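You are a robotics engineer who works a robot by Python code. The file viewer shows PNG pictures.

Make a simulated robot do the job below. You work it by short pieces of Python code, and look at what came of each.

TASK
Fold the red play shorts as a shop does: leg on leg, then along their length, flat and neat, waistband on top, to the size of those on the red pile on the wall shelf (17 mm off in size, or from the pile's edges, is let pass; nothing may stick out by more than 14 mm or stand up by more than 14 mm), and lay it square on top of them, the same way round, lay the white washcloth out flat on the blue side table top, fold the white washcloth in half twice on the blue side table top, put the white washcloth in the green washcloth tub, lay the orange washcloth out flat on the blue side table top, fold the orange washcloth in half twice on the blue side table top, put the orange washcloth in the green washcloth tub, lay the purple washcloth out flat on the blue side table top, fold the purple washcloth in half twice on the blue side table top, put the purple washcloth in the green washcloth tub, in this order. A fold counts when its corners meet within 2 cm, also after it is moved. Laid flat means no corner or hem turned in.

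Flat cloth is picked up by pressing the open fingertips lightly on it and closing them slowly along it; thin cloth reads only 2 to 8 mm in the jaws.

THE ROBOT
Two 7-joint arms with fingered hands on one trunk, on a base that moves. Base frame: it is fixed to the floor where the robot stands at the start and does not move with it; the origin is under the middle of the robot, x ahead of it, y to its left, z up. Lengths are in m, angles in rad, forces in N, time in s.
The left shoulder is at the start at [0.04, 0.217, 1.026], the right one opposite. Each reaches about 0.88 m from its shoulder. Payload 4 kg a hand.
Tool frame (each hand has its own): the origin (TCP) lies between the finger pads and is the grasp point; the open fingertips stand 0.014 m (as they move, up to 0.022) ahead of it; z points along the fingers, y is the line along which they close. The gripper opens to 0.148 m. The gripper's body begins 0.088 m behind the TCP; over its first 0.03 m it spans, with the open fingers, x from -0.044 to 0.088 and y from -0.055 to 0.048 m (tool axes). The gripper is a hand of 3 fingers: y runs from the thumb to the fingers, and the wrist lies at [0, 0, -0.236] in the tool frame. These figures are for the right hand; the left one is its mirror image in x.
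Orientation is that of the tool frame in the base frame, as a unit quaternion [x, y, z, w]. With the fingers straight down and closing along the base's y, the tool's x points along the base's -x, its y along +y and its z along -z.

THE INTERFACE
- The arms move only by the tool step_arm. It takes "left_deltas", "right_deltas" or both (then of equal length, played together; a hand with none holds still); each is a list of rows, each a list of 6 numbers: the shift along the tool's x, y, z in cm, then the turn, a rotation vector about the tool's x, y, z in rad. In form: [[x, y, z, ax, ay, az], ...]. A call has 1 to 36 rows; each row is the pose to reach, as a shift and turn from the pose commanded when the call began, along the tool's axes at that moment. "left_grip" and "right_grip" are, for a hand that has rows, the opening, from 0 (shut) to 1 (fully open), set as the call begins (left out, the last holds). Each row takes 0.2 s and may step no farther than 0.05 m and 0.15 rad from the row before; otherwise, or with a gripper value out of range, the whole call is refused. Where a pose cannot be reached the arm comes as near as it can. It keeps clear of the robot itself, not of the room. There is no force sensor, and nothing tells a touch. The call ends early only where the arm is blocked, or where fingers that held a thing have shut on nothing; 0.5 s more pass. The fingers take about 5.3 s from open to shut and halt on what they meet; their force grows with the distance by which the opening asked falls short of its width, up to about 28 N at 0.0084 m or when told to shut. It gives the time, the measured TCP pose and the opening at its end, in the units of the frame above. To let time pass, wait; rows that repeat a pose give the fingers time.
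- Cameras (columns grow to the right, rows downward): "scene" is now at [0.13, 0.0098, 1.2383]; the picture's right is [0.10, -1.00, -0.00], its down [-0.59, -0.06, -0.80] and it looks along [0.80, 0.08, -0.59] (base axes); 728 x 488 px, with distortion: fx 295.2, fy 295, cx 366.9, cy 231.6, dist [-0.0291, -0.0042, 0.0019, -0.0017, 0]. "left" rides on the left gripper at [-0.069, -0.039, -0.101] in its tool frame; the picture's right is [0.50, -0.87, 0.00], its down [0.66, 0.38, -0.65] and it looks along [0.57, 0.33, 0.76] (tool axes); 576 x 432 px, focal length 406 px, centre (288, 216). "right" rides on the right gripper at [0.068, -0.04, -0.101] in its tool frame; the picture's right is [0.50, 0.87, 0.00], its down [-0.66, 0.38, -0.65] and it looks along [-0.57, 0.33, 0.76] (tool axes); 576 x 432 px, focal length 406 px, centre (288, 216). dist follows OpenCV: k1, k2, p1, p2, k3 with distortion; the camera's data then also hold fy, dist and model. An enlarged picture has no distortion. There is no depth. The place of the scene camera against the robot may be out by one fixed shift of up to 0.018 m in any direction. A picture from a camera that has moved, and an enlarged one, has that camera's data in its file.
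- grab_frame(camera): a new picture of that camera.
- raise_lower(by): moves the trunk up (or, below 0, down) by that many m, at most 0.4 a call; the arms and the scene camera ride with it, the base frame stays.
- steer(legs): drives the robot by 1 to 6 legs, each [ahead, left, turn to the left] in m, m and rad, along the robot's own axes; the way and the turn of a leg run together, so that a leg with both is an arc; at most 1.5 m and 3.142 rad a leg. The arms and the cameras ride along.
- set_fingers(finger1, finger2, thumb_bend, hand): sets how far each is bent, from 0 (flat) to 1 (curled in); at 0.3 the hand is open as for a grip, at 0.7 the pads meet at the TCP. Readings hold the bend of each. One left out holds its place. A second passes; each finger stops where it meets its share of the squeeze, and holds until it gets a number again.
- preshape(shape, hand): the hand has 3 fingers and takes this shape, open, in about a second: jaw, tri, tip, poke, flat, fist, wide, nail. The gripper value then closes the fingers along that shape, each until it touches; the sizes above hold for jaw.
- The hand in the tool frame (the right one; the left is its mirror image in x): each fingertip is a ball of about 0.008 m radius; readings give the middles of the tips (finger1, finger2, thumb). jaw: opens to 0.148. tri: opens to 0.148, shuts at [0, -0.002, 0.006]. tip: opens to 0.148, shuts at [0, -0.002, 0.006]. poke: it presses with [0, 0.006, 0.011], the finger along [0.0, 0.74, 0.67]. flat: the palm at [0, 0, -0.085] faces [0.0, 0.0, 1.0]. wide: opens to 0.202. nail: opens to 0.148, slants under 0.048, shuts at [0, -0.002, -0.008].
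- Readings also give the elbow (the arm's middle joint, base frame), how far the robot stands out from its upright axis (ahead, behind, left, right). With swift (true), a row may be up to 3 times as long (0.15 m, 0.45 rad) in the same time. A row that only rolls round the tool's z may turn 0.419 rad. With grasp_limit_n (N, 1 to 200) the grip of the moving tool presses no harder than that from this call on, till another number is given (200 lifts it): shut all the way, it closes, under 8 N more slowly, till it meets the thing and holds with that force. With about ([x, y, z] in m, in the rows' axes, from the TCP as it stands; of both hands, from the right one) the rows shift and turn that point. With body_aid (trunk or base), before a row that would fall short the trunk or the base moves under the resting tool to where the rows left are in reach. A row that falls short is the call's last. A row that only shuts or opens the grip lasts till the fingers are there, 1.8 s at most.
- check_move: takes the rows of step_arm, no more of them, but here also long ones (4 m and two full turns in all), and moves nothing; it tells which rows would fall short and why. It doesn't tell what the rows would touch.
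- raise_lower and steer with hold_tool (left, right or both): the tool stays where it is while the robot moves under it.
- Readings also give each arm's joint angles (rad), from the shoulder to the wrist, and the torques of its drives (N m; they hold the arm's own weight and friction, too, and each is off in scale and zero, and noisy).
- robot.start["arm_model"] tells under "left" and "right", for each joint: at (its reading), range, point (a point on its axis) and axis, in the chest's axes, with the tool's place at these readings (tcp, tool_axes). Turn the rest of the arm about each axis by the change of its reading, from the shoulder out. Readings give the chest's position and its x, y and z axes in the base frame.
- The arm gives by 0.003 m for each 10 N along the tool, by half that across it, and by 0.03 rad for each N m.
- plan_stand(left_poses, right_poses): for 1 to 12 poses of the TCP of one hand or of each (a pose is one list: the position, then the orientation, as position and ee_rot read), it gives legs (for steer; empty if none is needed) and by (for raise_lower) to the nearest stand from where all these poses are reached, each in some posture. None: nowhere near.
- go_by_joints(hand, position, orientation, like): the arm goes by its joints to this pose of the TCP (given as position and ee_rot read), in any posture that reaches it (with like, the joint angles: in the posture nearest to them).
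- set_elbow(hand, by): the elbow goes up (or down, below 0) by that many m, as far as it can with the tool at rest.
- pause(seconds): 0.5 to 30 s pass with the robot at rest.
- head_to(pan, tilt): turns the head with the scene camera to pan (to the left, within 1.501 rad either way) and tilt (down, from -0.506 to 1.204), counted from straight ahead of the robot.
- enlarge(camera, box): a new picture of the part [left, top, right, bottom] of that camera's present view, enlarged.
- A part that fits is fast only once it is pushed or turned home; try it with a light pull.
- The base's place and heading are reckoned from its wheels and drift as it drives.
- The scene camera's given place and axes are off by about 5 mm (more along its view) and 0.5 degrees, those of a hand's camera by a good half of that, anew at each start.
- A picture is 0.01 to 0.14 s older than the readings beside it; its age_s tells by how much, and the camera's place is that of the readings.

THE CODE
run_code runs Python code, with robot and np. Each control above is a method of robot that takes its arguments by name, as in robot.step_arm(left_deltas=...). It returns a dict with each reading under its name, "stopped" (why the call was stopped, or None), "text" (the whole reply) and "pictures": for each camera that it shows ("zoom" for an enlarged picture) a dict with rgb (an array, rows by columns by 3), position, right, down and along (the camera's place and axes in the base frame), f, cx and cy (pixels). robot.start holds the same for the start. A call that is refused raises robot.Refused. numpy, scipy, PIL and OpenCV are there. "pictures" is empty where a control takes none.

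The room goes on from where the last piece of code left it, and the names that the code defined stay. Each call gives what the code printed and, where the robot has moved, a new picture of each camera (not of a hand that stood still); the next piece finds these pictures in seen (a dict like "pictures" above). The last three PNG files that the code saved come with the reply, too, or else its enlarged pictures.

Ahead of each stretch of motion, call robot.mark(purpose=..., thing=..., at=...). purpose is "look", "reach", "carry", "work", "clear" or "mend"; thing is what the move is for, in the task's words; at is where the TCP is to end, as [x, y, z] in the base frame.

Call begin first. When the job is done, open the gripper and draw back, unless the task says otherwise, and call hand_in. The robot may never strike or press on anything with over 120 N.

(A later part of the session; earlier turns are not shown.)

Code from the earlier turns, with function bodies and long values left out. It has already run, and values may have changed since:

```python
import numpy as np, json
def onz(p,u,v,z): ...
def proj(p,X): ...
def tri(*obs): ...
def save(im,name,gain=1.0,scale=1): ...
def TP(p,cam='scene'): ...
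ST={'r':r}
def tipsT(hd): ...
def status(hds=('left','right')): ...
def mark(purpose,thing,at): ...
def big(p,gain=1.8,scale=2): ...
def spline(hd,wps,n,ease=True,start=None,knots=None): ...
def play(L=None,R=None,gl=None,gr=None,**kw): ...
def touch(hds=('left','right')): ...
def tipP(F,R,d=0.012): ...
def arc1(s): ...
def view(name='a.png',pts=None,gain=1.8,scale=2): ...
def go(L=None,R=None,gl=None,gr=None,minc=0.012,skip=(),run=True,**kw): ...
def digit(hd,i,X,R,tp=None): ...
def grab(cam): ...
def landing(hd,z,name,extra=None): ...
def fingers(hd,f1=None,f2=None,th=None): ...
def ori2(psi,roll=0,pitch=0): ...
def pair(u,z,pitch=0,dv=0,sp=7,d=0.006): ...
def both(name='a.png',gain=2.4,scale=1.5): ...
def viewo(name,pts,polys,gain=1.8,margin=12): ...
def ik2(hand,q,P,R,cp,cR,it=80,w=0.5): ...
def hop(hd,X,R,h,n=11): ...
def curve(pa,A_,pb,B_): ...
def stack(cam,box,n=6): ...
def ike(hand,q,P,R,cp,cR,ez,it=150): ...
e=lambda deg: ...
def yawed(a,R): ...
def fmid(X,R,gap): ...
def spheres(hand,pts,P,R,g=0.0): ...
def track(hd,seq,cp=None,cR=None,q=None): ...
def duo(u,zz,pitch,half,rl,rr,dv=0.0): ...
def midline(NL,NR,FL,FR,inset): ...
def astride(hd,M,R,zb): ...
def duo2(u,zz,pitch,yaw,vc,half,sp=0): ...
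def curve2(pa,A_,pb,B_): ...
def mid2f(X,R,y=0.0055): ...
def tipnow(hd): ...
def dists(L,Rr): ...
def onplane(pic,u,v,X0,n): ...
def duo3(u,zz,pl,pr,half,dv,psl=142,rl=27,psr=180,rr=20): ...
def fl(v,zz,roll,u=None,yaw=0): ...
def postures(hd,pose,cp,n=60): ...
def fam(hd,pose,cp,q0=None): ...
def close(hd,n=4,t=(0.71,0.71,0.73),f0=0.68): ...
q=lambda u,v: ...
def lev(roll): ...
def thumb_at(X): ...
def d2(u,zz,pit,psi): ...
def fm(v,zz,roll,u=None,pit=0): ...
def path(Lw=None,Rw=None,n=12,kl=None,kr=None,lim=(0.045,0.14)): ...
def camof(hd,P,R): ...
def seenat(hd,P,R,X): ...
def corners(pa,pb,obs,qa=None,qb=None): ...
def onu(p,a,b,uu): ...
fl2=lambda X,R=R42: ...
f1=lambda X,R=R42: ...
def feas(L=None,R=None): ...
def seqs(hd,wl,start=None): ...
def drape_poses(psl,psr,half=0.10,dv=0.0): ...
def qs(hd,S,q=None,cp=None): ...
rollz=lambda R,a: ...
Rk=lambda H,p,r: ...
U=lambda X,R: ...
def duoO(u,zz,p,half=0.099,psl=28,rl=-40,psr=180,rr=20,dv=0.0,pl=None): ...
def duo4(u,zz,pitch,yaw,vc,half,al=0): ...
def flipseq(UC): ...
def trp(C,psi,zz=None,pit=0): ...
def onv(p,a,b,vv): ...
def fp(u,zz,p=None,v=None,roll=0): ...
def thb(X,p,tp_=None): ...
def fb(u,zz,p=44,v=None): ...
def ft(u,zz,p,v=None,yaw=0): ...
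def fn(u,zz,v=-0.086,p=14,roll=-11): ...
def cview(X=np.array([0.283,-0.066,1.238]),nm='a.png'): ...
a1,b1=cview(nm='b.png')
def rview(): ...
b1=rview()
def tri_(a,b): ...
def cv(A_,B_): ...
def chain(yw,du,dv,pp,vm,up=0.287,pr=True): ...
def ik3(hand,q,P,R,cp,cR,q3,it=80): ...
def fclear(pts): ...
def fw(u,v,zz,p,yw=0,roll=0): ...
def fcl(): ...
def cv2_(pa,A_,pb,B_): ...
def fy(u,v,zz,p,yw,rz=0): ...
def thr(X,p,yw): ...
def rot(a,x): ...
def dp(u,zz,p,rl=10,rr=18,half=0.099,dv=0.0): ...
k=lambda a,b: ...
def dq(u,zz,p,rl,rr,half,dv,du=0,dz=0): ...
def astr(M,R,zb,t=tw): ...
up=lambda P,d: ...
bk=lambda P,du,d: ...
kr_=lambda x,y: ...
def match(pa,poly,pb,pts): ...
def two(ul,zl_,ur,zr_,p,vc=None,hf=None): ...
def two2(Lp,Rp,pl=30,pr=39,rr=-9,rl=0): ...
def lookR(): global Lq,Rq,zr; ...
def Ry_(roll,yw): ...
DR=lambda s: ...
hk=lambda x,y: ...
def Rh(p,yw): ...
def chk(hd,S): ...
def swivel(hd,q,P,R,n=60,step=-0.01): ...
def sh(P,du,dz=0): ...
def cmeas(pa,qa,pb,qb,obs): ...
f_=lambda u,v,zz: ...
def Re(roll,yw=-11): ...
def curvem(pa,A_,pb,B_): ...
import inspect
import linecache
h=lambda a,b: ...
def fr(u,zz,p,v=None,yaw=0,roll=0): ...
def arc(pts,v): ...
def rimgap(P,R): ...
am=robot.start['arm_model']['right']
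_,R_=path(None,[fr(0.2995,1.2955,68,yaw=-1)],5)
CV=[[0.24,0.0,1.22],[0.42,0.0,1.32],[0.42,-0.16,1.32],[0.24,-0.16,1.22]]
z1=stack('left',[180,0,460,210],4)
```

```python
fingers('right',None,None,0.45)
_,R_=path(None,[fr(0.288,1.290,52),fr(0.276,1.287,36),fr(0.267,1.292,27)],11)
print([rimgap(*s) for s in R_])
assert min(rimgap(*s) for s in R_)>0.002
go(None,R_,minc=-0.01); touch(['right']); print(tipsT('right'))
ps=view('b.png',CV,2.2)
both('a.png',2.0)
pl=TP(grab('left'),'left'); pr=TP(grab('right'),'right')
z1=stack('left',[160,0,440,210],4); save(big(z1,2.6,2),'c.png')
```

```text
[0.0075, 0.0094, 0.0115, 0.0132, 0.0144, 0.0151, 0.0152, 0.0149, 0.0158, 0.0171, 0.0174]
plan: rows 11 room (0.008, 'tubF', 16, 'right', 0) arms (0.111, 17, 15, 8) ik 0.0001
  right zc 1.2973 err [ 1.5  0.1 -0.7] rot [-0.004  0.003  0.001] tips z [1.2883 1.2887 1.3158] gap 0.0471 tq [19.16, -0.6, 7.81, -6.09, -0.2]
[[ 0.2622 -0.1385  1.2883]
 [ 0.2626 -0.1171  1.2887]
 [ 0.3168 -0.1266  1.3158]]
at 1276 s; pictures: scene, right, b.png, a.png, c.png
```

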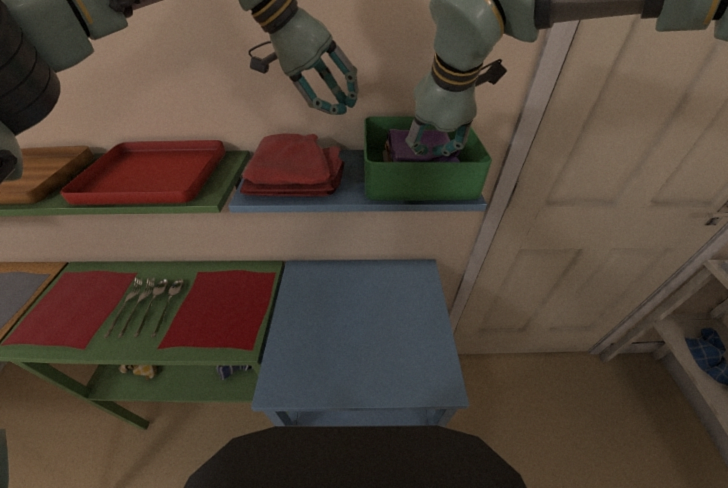

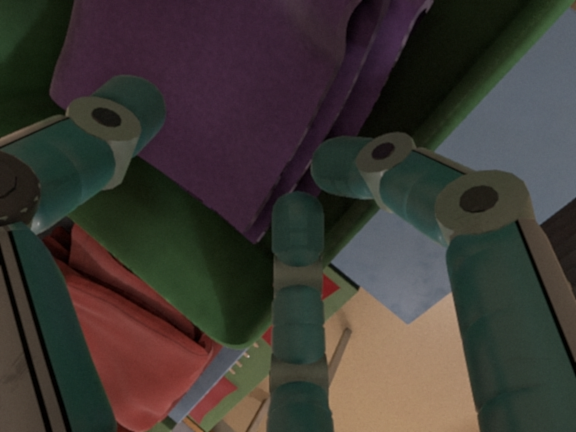

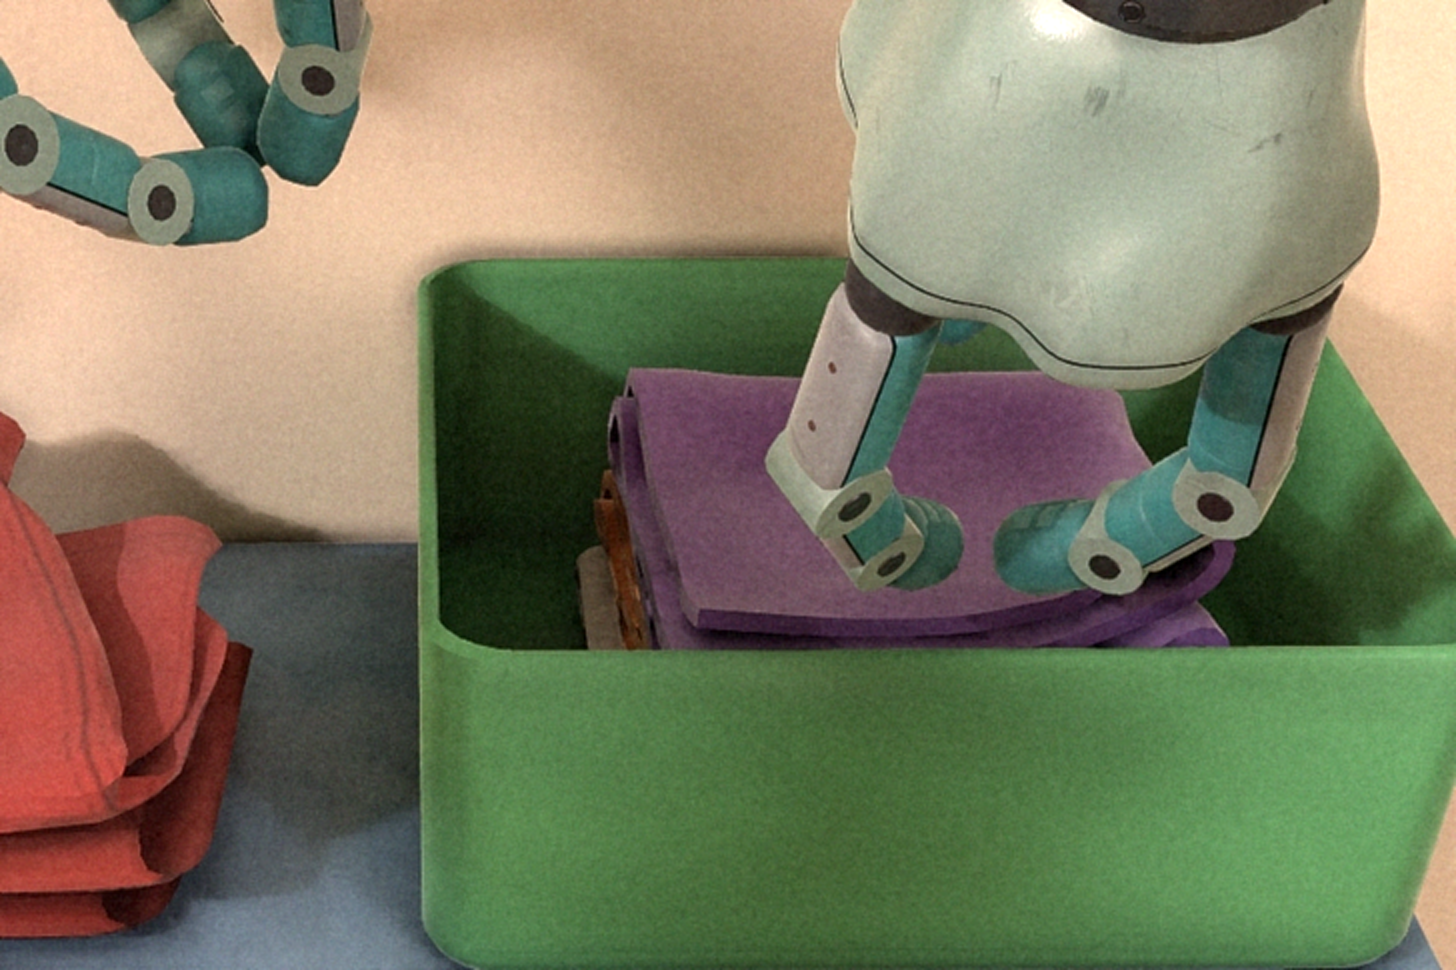

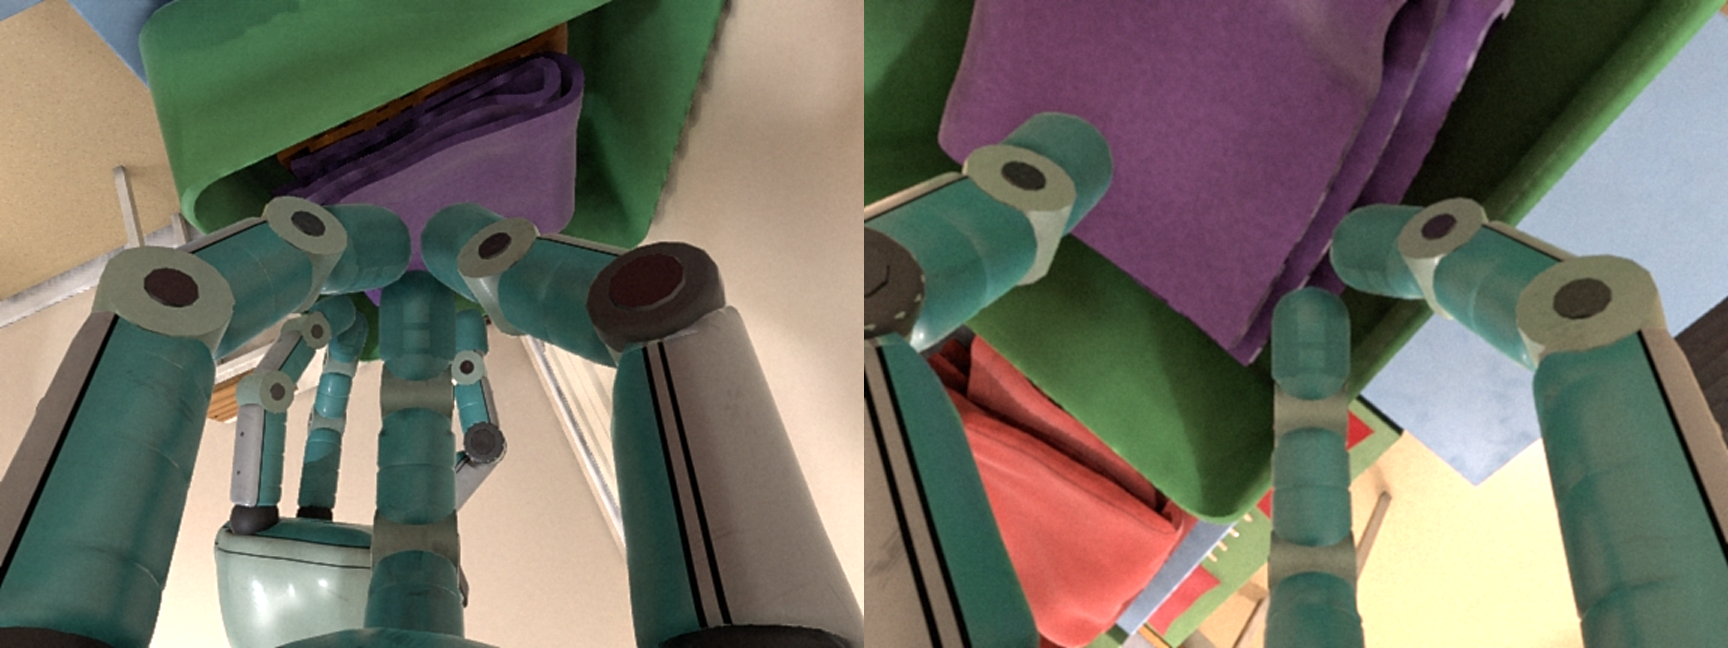

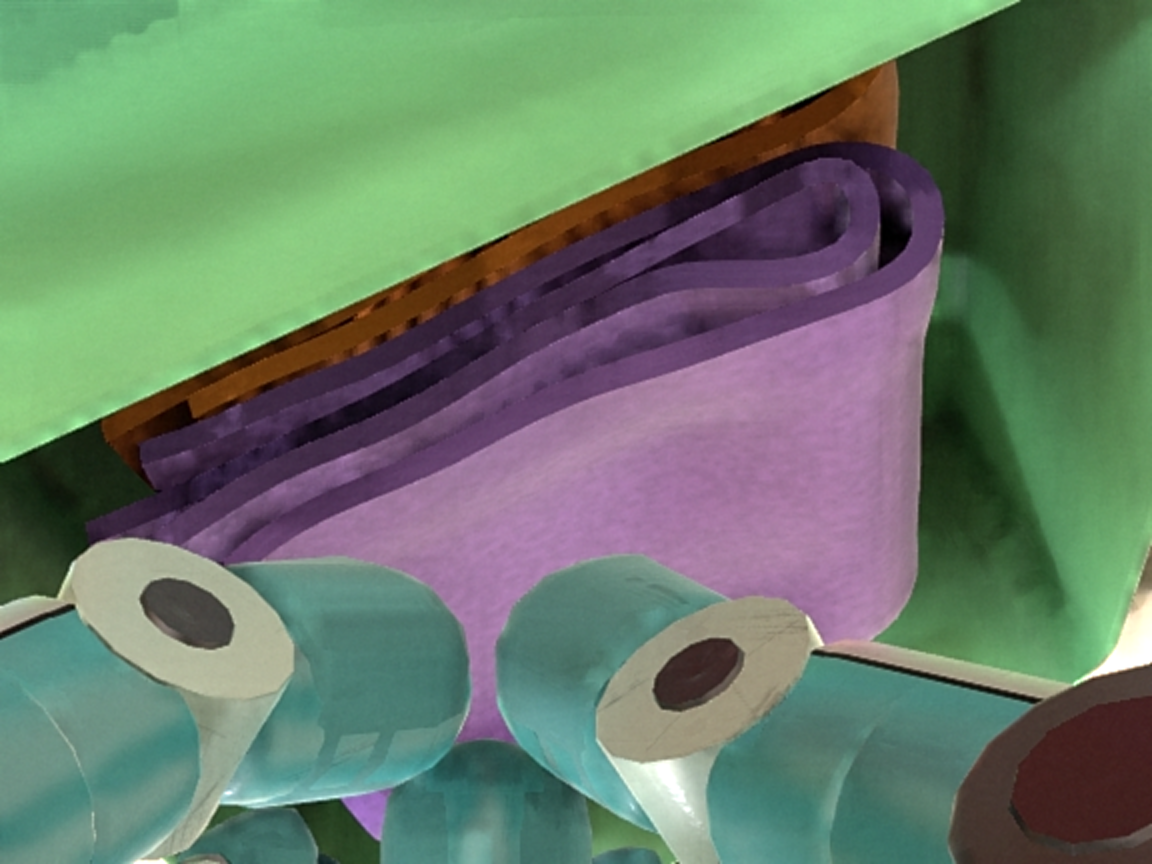

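```python
OL=tipP([0.262,0.035,1.345],ori2(188,-26,20),0.006); OR=fr(0.205,1.325,36,v=-0.15,yaw=-6)
X=np.array([0.275,-0.068,1.25])
print(seenat('left',*OL,X),seenat('right',*OR,X))
L_,R_=path([OL],[fr(0.250,1.312,29,v=-0.13),OR],9)
print([rimgap(*s) for s in R_[:5]])
go(L_,R_,gl=0.6,gr=0.6,minc=0.005); status()
ps=view('b.png',CV,2.2)
both('a.png',2.0)
```

```text
(array([0.268, 0.148, 1.415]), array([288., 139.])) (array([ 0.167, -0.215,  1.435]), array([211., 192.]))
[0.0178, 0.0169, 0.0146, 0.0105, 0.006]
plan: rows 9 room (0.014, 'tubF', 17, 'right', 0) arms (0.111, 17, 15, 0) ik 0.0001
left tcp [0.2608 0.0374 1.3486] err mm [ 0.7 -0.3 -1.5] rot 0.004 gap 0.1478 bend [0.3, 0.3, 0.3] 
   q [2.185, 0.442, -1.885, 1.424, -1.344, 1.25, 0.621] elb [-0.006  0.344  1.519] (0.077, 'tubL', 17)
right tcp [ 0.2029 -0.1499  1.3292] err mm [ 1.4 -0.3 -0.7] rot 0.002 gap 0.1478 bend [0.29, 0.3, 0.3] 
   q [2.52, 0.475, -2.196, 1.976, -1.845, 1.285, 1.112] elb [-0.084 -0.364  1.592] (0.058, 'tubF', 17)
arms 0.144 t 1277.9 chest z 1.3285 robot [-0.3381 -0.0004 -0.003 ] stopped None
at 1278 s; pictures: scene, right, left, b.png, a.png
```

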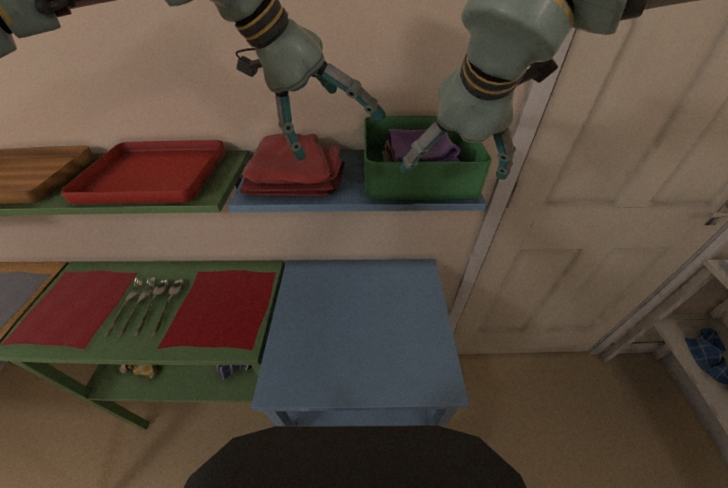

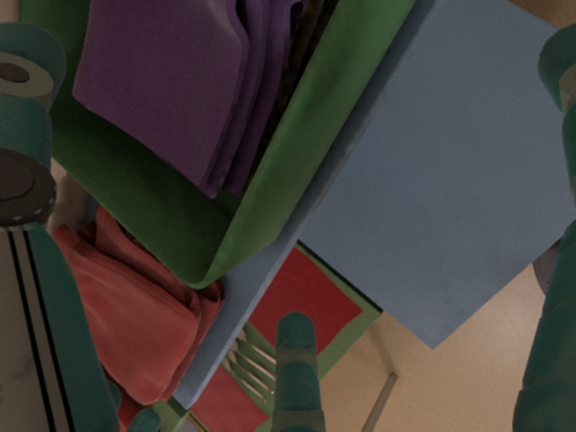

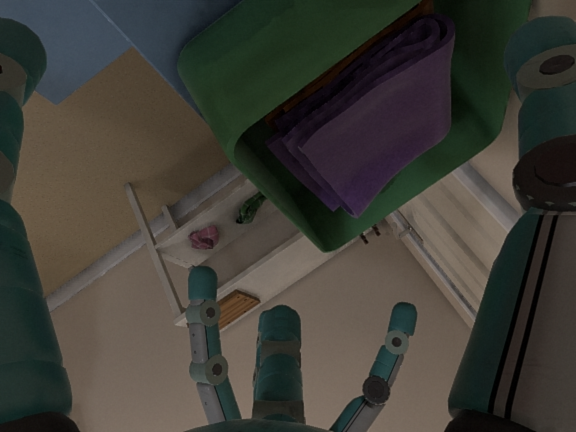

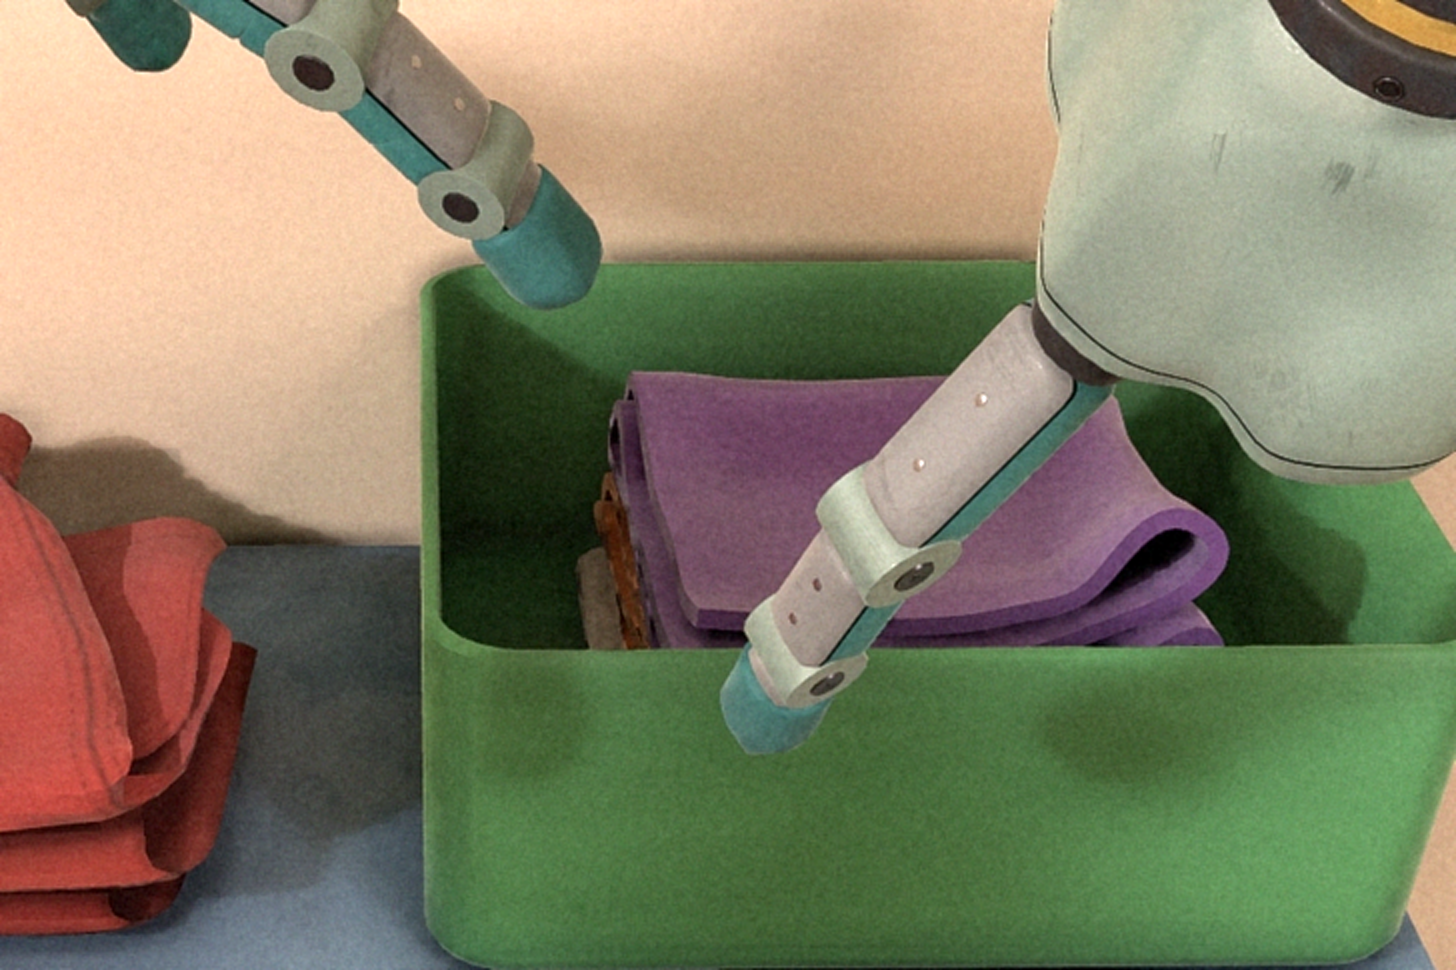

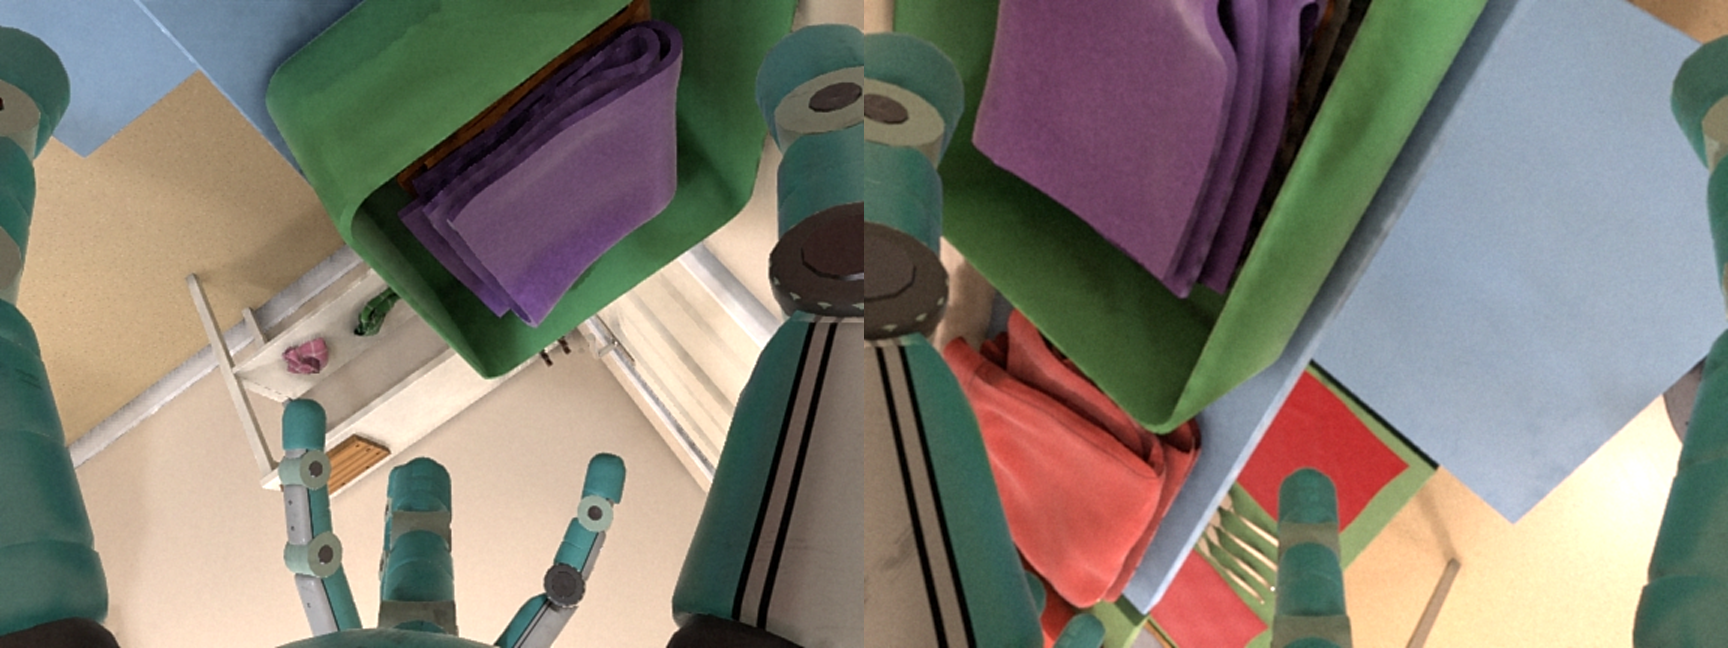

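```python
za=stack('left',[245,95,341,167],8); zb=stack('right',[180,145,276,217],8)
save(np.concatenate([big(za,4.2,1.5),big(zb,4.2,1.5)],1),'a.png')
```

```text
at 1278 s; pictures: a.png
```

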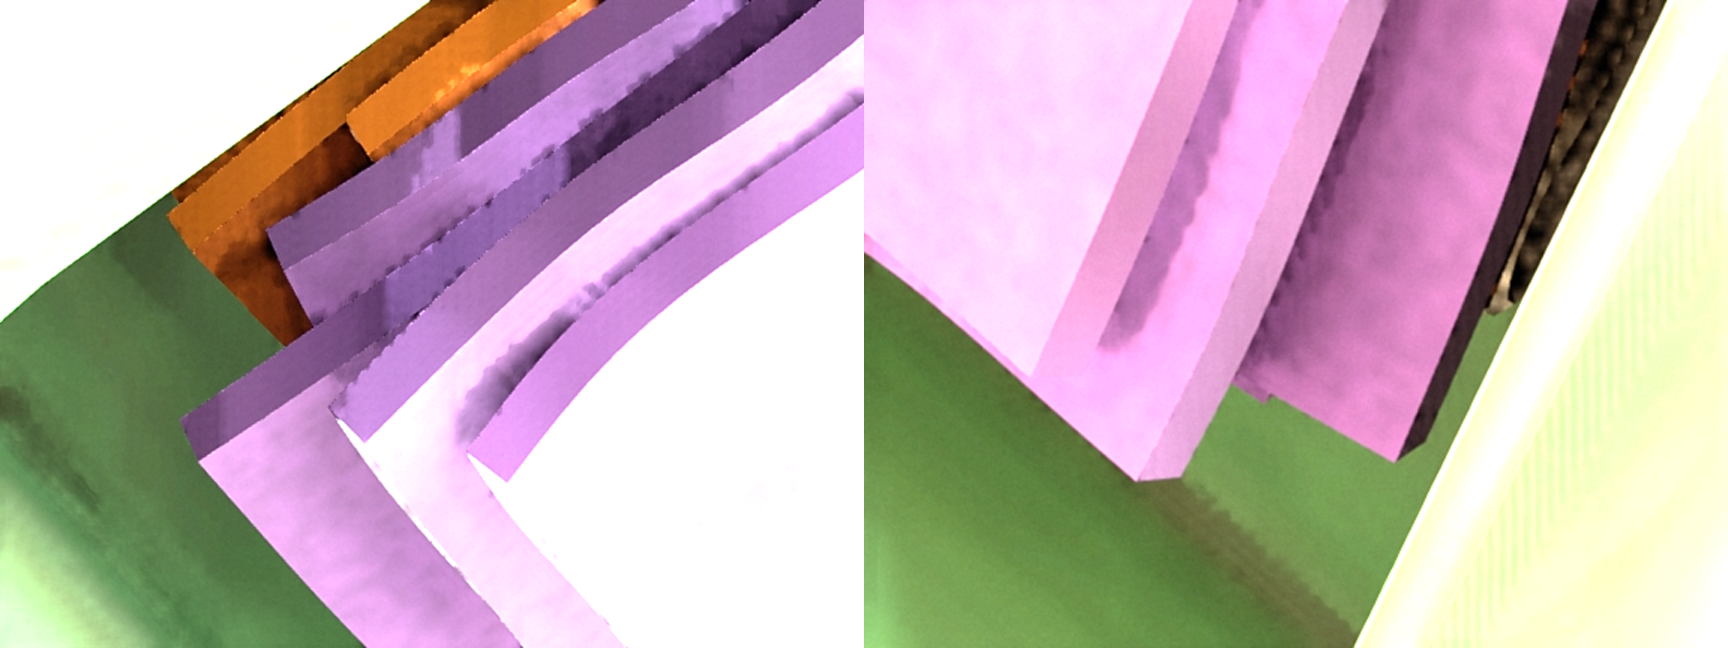

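```python
C=cmeas(za,k,zb,kr_,{1:((287,266),(1268,402)),2:((190,440),(1411,452)),3:((348,425),(1161,480)),4:((487,467),(1060,380))})
print('tops');
C2=cmeas(za,k,zb,kr_,{1:((287,266),(1268,402)),2:((199,461),(1396,462)),3:((365,442),(1139,481)),4:((507,482),(1034,377))})
print('orange L4',[np.round(onz(za,*k(360,137),z),4).tolist() for z in(1.233,1.236)],'L3',[np.round(onz(za,*k(180,232),z),4).tolist() for z in(1.228,1.231)])
save(np.concatenate([big(za,2.4,1.5),big(zb,2.2,1.5)],1),'a.png')
```

```text
1 [ 0.275  -0.0657  1.2411] [0.0015, 0.0015]
2 [ 0.2617 -0.0726  1.2438] [0.0014, 0.0014]
3 [ 0.2721 -0.066   1.2561] [0.0014, 0.0014]
4 [ 0.2787 -0.0717  1.2622] [0.0014, 0.0014]
{'1-2': (15.0, 15.2), '1-3': (3.0, 15.3), '1-4': (7.0, 22.1), '2-3': (12.3, 17.4), '2-4': (17.0, 25.0), '3-4': (8.7, 10.6)}
tops
1 [ 0.275  -0.0657  1.2411] [0.0015, 0.0015]
2 [ 0.2614 -0.0726  1.2459] [0.0014, 0.0014]
3 [ 0.2724 -0.0662  1.2581] [0.0014, 0.0014]
4 [ 0.2793 -0.072   1.2641] [0.0013, 0.0013]
{'1-2': (15.2, 16.0), '1-3': (2.7, 17.1), '1-4': (7.6, 24.1), '2-3': (12.7, 17.6), '2-4': (17.9, 25.5), '3-4': (9.0, 10.8)}
orange L4 [[0.2867, -0.0693, 1.233], [0.2864, -0.0658, 1.236]] L3 [[0.2714, -0.0719, 1.228], [0.2714, -0.0684, 1.231]]
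at 1278 s; pictures: a.png
```

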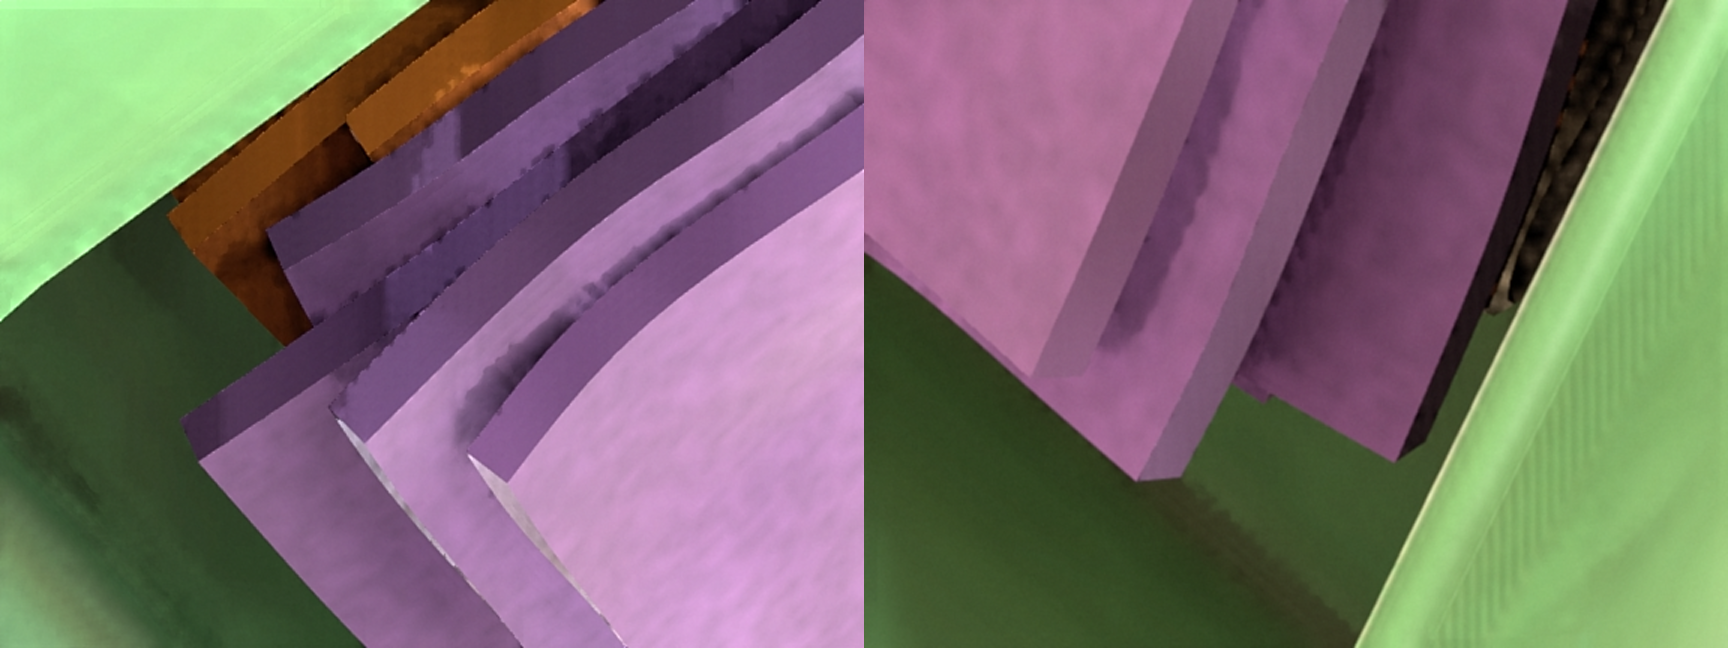

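```python
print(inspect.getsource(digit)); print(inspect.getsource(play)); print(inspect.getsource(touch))
print(ST['r']['right_fingertips'],tipsT('left'))
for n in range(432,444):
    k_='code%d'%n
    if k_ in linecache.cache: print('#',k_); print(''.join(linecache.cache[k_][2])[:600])
```

```text
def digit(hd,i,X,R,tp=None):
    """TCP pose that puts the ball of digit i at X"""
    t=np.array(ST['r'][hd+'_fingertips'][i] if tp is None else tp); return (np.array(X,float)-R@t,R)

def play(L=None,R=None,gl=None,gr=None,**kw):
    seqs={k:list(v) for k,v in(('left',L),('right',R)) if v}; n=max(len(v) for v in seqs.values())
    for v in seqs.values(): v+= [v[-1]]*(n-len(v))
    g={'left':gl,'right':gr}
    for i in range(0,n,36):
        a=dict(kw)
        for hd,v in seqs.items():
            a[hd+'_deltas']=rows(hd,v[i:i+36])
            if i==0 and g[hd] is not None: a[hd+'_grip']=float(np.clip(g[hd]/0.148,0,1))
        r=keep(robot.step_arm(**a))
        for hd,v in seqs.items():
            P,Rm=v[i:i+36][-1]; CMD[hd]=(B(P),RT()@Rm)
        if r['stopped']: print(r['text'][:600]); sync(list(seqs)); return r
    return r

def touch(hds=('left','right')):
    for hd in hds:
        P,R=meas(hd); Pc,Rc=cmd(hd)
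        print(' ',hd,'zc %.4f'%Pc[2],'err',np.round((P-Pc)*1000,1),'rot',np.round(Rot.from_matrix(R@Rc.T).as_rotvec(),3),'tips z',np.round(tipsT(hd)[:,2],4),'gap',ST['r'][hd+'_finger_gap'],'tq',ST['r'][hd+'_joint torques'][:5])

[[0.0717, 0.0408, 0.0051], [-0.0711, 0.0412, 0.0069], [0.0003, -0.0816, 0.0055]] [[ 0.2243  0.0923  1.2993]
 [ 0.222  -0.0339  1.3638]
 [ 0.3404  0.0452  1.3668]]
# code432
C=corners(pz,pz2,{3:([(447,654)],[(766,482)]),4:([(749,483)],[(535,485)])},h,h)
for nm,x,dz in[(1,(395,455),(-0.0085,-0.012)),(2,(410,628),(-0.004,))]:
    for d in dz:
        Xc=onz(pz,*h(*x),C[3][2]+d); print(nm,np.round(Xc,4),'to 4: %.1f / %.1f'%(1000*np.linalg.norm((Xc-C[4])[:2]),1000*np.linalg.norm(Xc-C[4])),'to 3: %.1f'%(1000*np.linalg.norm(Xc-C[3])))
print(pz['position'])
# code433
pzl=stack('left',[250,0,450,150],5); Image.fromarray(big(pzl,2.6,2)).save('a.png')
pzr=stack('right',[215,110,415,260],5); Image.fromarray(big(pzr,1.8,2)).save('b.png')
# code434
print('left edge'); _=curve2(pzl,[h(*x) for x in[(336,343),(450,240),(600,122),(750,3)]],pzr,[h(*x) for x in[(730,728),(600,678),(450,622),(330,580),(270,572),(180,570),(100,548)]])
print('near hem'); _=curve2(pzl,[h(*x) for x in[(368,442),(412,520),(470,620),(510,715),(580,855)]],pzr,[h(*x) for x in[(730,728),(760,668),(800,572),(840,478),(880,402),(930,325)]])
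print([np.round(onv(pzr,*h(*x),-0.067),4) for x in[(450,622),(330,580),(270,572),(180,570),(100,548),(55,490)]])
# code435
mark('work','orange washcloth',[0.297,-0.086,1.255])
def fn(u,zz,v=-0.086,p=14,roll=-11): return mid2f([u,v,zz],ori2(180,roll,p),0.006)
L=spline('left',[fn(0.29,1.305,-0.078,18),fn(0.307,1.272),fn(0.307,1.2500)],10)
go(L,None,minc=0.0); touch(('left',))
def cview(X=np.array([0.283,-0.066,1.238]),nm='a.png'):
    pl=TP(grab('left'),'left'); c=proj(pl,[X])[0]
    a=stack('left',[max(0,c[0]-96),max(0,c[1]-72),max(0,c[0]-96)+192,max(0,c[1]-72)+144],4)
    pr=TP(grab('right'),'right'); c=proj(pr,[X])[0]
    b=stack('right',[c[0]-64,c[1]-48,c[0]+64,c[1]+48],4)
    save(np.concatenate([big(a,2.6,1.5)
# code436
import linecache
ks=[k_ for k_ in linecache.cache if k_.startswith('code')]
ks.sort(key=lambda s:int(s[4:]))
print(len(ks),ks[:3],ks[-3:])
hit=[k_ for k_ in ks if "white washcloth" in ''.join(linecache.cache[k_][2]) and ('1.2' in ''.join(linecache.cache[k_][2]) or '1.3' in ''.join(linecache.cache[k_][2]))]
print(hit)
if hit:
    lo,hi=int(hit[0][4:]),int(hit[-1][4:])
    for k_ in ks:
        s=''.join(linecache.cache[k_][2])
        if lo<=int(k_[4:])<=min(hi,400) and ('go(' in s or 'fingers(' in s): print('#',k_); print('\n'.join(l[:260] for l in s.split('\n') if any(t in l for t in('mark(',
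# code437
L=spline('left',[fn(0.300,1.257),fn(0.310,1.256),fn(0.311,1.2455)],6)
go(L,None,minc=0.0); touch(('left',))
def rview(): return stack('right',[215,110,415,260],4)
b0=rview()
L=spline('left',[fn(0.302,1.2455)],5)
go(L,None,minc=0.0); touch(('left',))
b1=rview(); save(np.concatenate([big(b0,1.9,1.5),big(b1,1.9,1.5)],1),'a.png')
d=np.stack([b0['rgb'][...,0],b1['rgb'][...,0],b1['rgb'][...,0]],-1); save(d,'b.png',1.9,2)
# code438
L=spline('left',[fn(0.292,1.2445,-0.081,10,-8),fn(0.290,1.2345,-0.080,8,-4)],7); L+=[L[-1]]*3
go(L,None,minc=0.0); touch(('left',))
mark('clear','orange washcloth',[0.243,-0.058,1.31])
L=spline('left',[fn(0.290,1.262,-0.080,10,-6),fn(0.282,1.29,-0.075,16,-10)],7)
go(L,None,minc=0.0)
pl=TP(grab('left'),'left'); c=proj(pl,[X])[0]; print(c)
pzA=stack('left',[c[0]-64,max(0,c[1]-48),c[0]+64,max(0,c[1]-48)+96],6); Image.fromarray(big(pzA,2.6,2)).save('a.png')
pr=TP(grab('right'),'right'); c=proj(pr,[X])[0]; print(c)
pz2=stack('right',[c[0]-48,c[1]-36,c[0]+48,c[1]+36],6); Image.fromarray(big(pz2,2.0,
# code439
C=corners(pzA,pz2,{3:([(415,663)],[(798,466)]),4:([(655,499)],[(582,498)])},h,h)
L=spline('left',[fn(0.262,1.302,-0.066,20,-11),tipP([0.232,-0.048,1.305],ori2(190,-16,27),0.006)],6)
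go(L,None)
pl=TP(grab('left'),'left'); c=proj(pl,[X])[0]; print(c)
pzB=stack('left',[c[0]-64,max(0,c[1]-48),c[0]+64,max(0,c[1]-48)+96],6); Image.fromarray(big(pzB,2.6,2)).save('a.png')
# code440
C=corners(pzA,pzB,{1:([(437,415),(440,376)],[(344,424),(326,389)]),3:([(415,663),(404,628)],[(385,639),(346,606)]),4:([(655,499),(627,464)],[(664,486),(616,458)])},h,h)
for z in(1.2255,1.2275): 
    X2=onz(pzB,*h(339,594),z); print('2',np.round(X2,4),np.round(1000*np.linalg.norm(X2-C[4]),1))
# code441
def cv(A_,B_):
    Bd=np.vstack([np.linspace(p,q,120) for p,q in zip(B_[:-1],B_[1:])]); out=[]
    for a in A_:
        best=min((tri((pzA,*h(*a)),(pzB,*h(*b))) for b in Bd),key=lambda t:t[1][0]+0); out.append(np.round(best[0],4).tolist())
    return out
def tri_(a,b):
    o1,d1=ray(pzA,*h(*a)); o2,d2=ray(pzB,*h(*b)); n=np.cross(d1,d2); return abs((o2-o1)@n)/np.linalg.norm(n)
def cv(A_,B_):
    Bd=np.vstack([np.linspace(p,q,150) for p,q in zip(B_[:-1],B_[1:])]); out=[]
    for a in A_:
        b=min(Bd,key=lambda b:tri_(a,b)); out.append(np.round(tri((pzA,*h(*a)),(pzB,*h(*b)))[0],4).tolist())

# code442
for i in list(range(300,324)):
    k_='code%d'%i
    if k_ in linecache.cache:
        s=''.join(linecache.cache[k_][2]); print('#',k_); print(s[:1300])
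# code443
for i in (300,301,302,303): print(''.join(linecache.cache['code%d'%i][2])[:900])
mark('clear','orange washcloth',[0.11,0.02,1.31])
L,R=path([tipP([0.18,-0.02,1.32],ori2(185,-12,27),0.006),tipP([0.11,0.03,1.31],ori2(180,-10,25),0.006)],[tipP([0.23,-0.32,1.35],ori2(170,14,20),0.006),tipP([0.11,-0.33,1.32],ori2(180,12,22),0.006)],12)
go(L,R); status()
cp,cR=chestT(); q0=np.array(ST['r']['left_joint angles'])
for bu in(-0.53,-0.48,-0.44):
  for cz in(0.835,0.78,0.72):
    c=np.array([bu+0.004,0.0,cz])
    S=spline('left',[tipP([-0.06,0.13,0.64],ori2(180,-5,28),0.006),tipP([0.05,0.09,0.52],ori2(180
at 1278 s; pictures: none, as the robot has not moved
```

```python
mark('work','purple washcloth',[0.235,-0.075,1.26])
tp=np.array([0,-0.046,0.019])
def th(u,v,z,p=4,yw=0): return digit('right',2,[u,v,z],yawed(yw,ori2(180,0,p)),tp)
OL=tipP([0.262,0.10,1.385],ori2(188,-28,20),0.006)
L_,R_=path([OL],[th(0.277,-0.11,1.335,20),th(0.280,-0.075,1.292,5)],10,kr=[0.55,1])
go(L_,R_,gr=0.08,minc=0.0); status(); tp=np.array(ST['r']['right_fingertips'][2]); print(tp); print(tipsT('right'))
ps=view('b.png',CV,2.2)
both('a.png',2.0)
```

```text
plan: rows 10 room (0.023, 'tubF', 17, 'right', 9) arms (0.113, 17, 15, 9) ik 0.0002
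left tcp [0.2616 0.1023 1.3888] err mm [ 1.4 -0.5 -1.2] rot 0.003 gap 0.1478 bend [0.3, 0.3, 0.3] 
   q [2.231, 0.555, -1.871, 1.358, -1.306, 1.391, 0.41] elb [-0.027  0.383  1.522] (0.149, 'tubL', 17)
right tcp [ 0.2342 -0.0752  1.3059] err mm [ 1.7 -0.2 -1. ] rot 0.005 gap 0.0794 bend [0.49, 0.49, 0.48] 
   q [2.26, 0.182, -2.145, 1.222, -1.377, 1.703, 0.281] elb [-0.001 -0.259  1.548] (0.022, 'tubF', 17)
arms 0.113 t 1281.2 chest z 1.3286 robot [-0.3381 -0.0004 -0.003 ] stopped None
[ 0.0003 -0.0479  0.0061]
[[ 0.211  -0.117   1.2988]
 [ 0.2114 -0.0341  1.2978]
 [ 0.2825 -0.0753  1.3038]]
at 1281 s; pictures: scene, right, left, b.png, a.png
```

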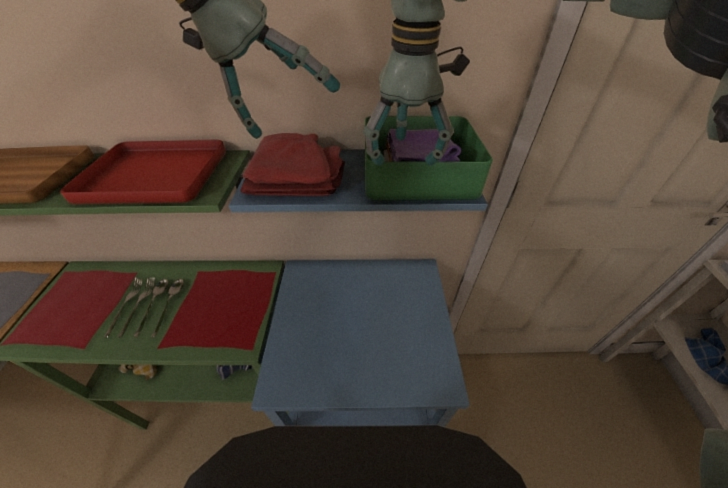

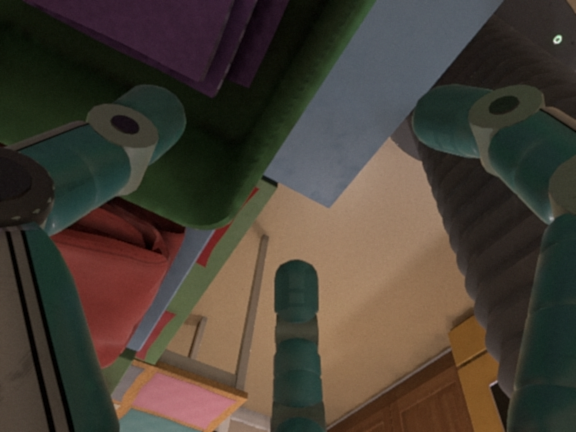

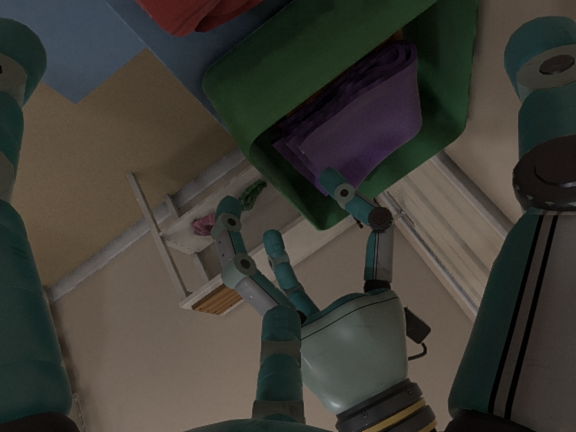

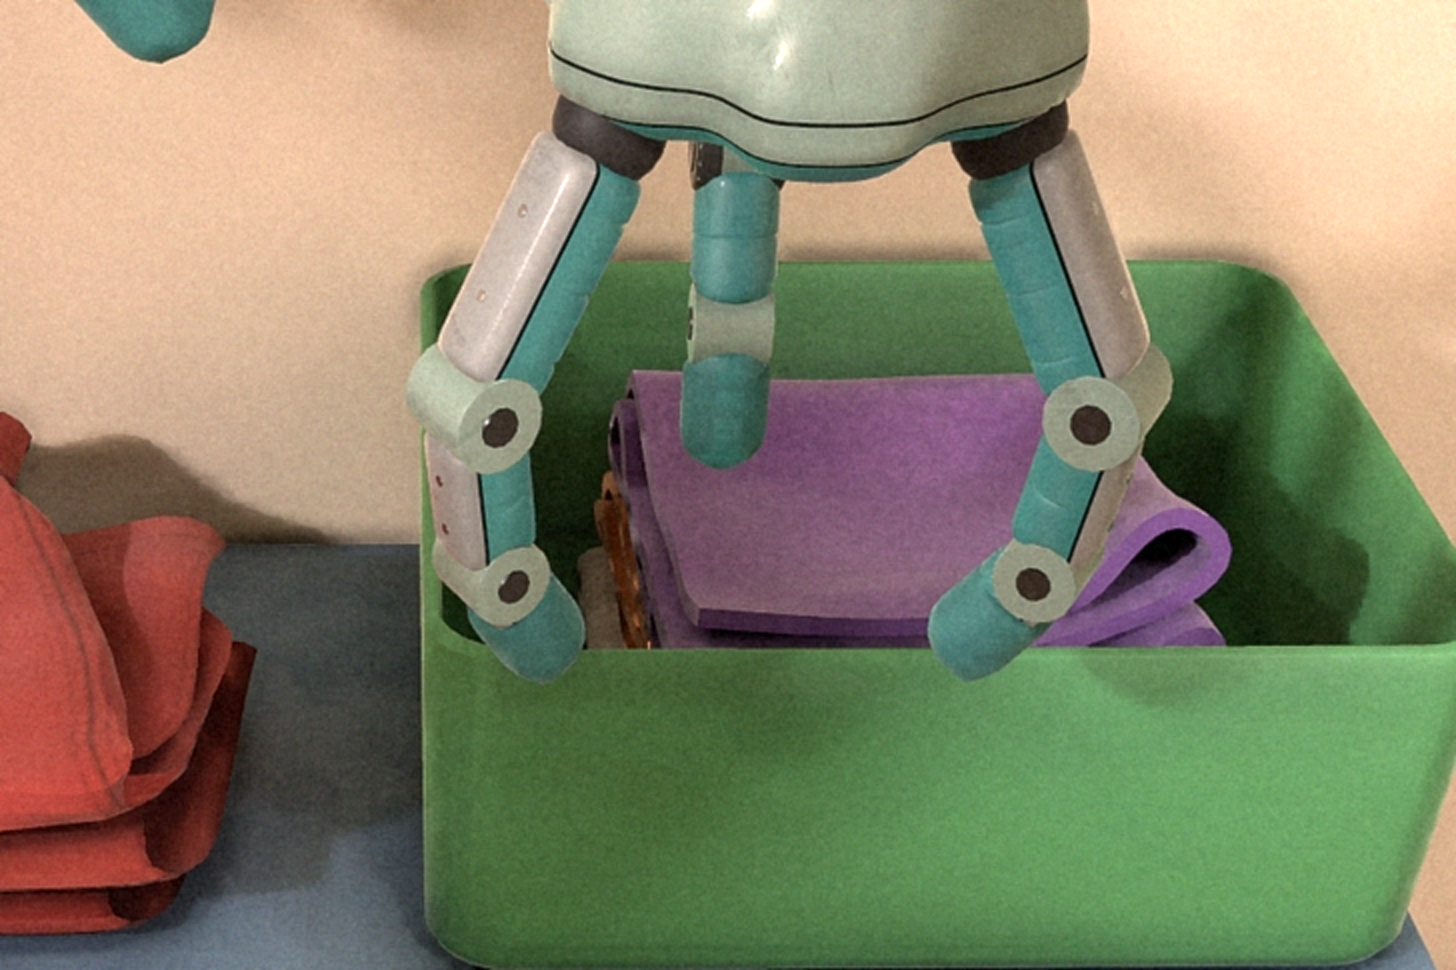

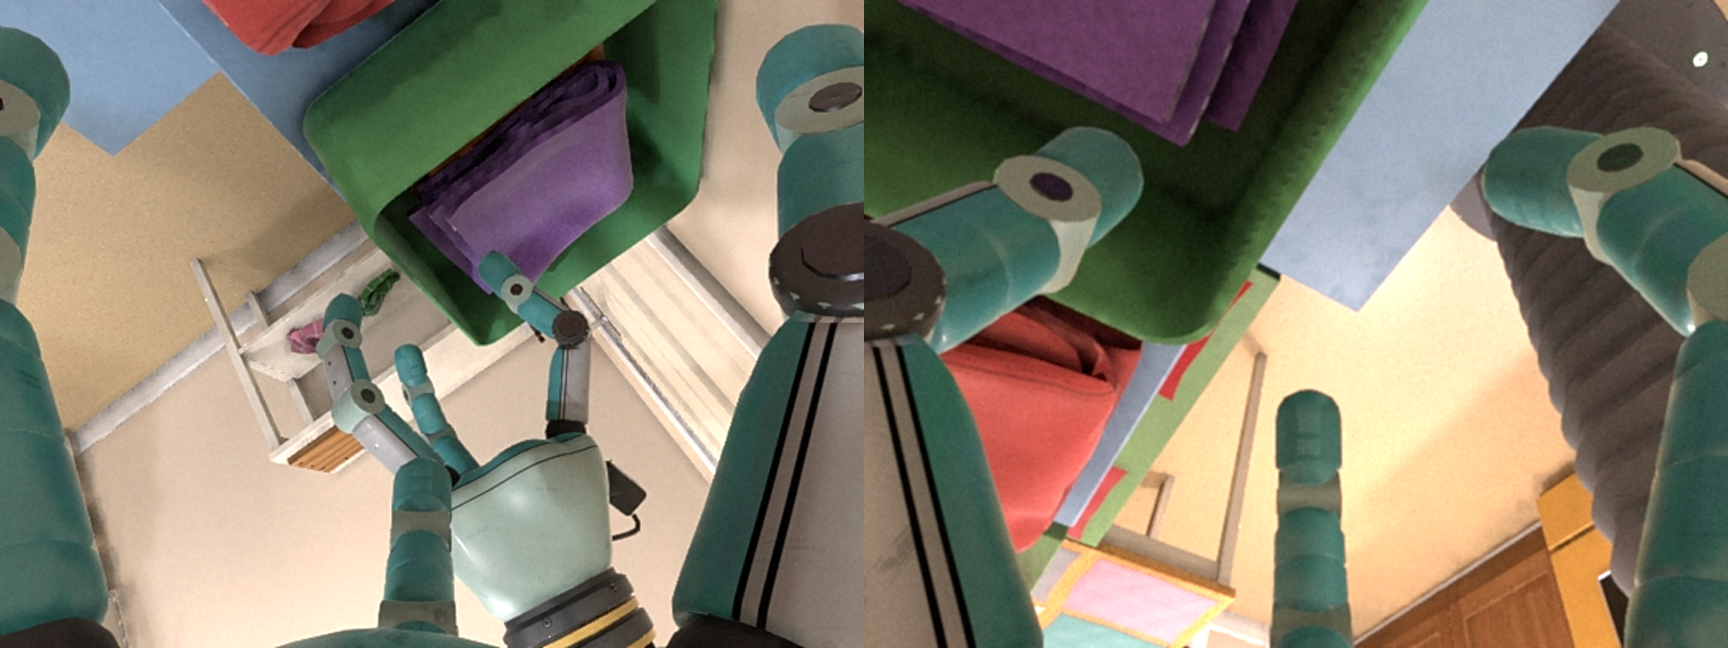

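```python
pl=TP(grab('left'),'left'); pr=TP(grab('right'),'right')
T=tipsT('right')[2]; print('thumb px',proj(pl,[T])*1.5,proj(pr,[T])*1.5+[864,0])
print('L4',tri((pl,*k(455,222)),(pr,*kr_(1171,120))))
def lv(): return stack('left',[255,85,383,181],6)
def rv(): return stack('right',[110,20,302,164],5)
a0=lv()
_,R_=path(None,[th(0.2805,-0.076,1.274,8),th(0.278,-0.076,1.262,8),th(0.2785,-0.076,1.252,8)],8)
go(None,R_,minc=0.0); touch(['right']); print(tipsT('right'),ST['r']['right_bend'])
a1=lv(); b1=rv()
save(np.concatenate([big(a0,2.6,1.5),big(a1,2.6,1.5)],1),'a.png'); save(big(b1,2.6,1.5),'b.png')
```

```text
thumb px [[488.347  270.6568]] [[1096.4887  173.6484]]
L4 (array([ 0.2799, -0.0754,  1.266 ]), [0.0036, 0.0036])
plan: rows 8 room (-0.01, 'tubF', 17, 'right', 7) arms (0.113, 17, 15, 0) ik 0.0001
Traceback (most recent call last):
  File "code590", line 8, in <module>
    go(None,R_,minc=0.0); touch(['right']); print(tipsT('right'),ST['r']['right_bend'])
    ~~^^^^^^^^^^^^^^^^^^
  File "code35", line 25, in go
    if wc[0]<minc: raise Halt('too near the room')
                   ^^^^^^^^^^^^^^^^^^^^^^^^^^^^^^^
Halt: too near the room
at 1281 s; pictures: scene, 3514_zoom.png, 3515_zoom.png, 3516_zoom.png
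```

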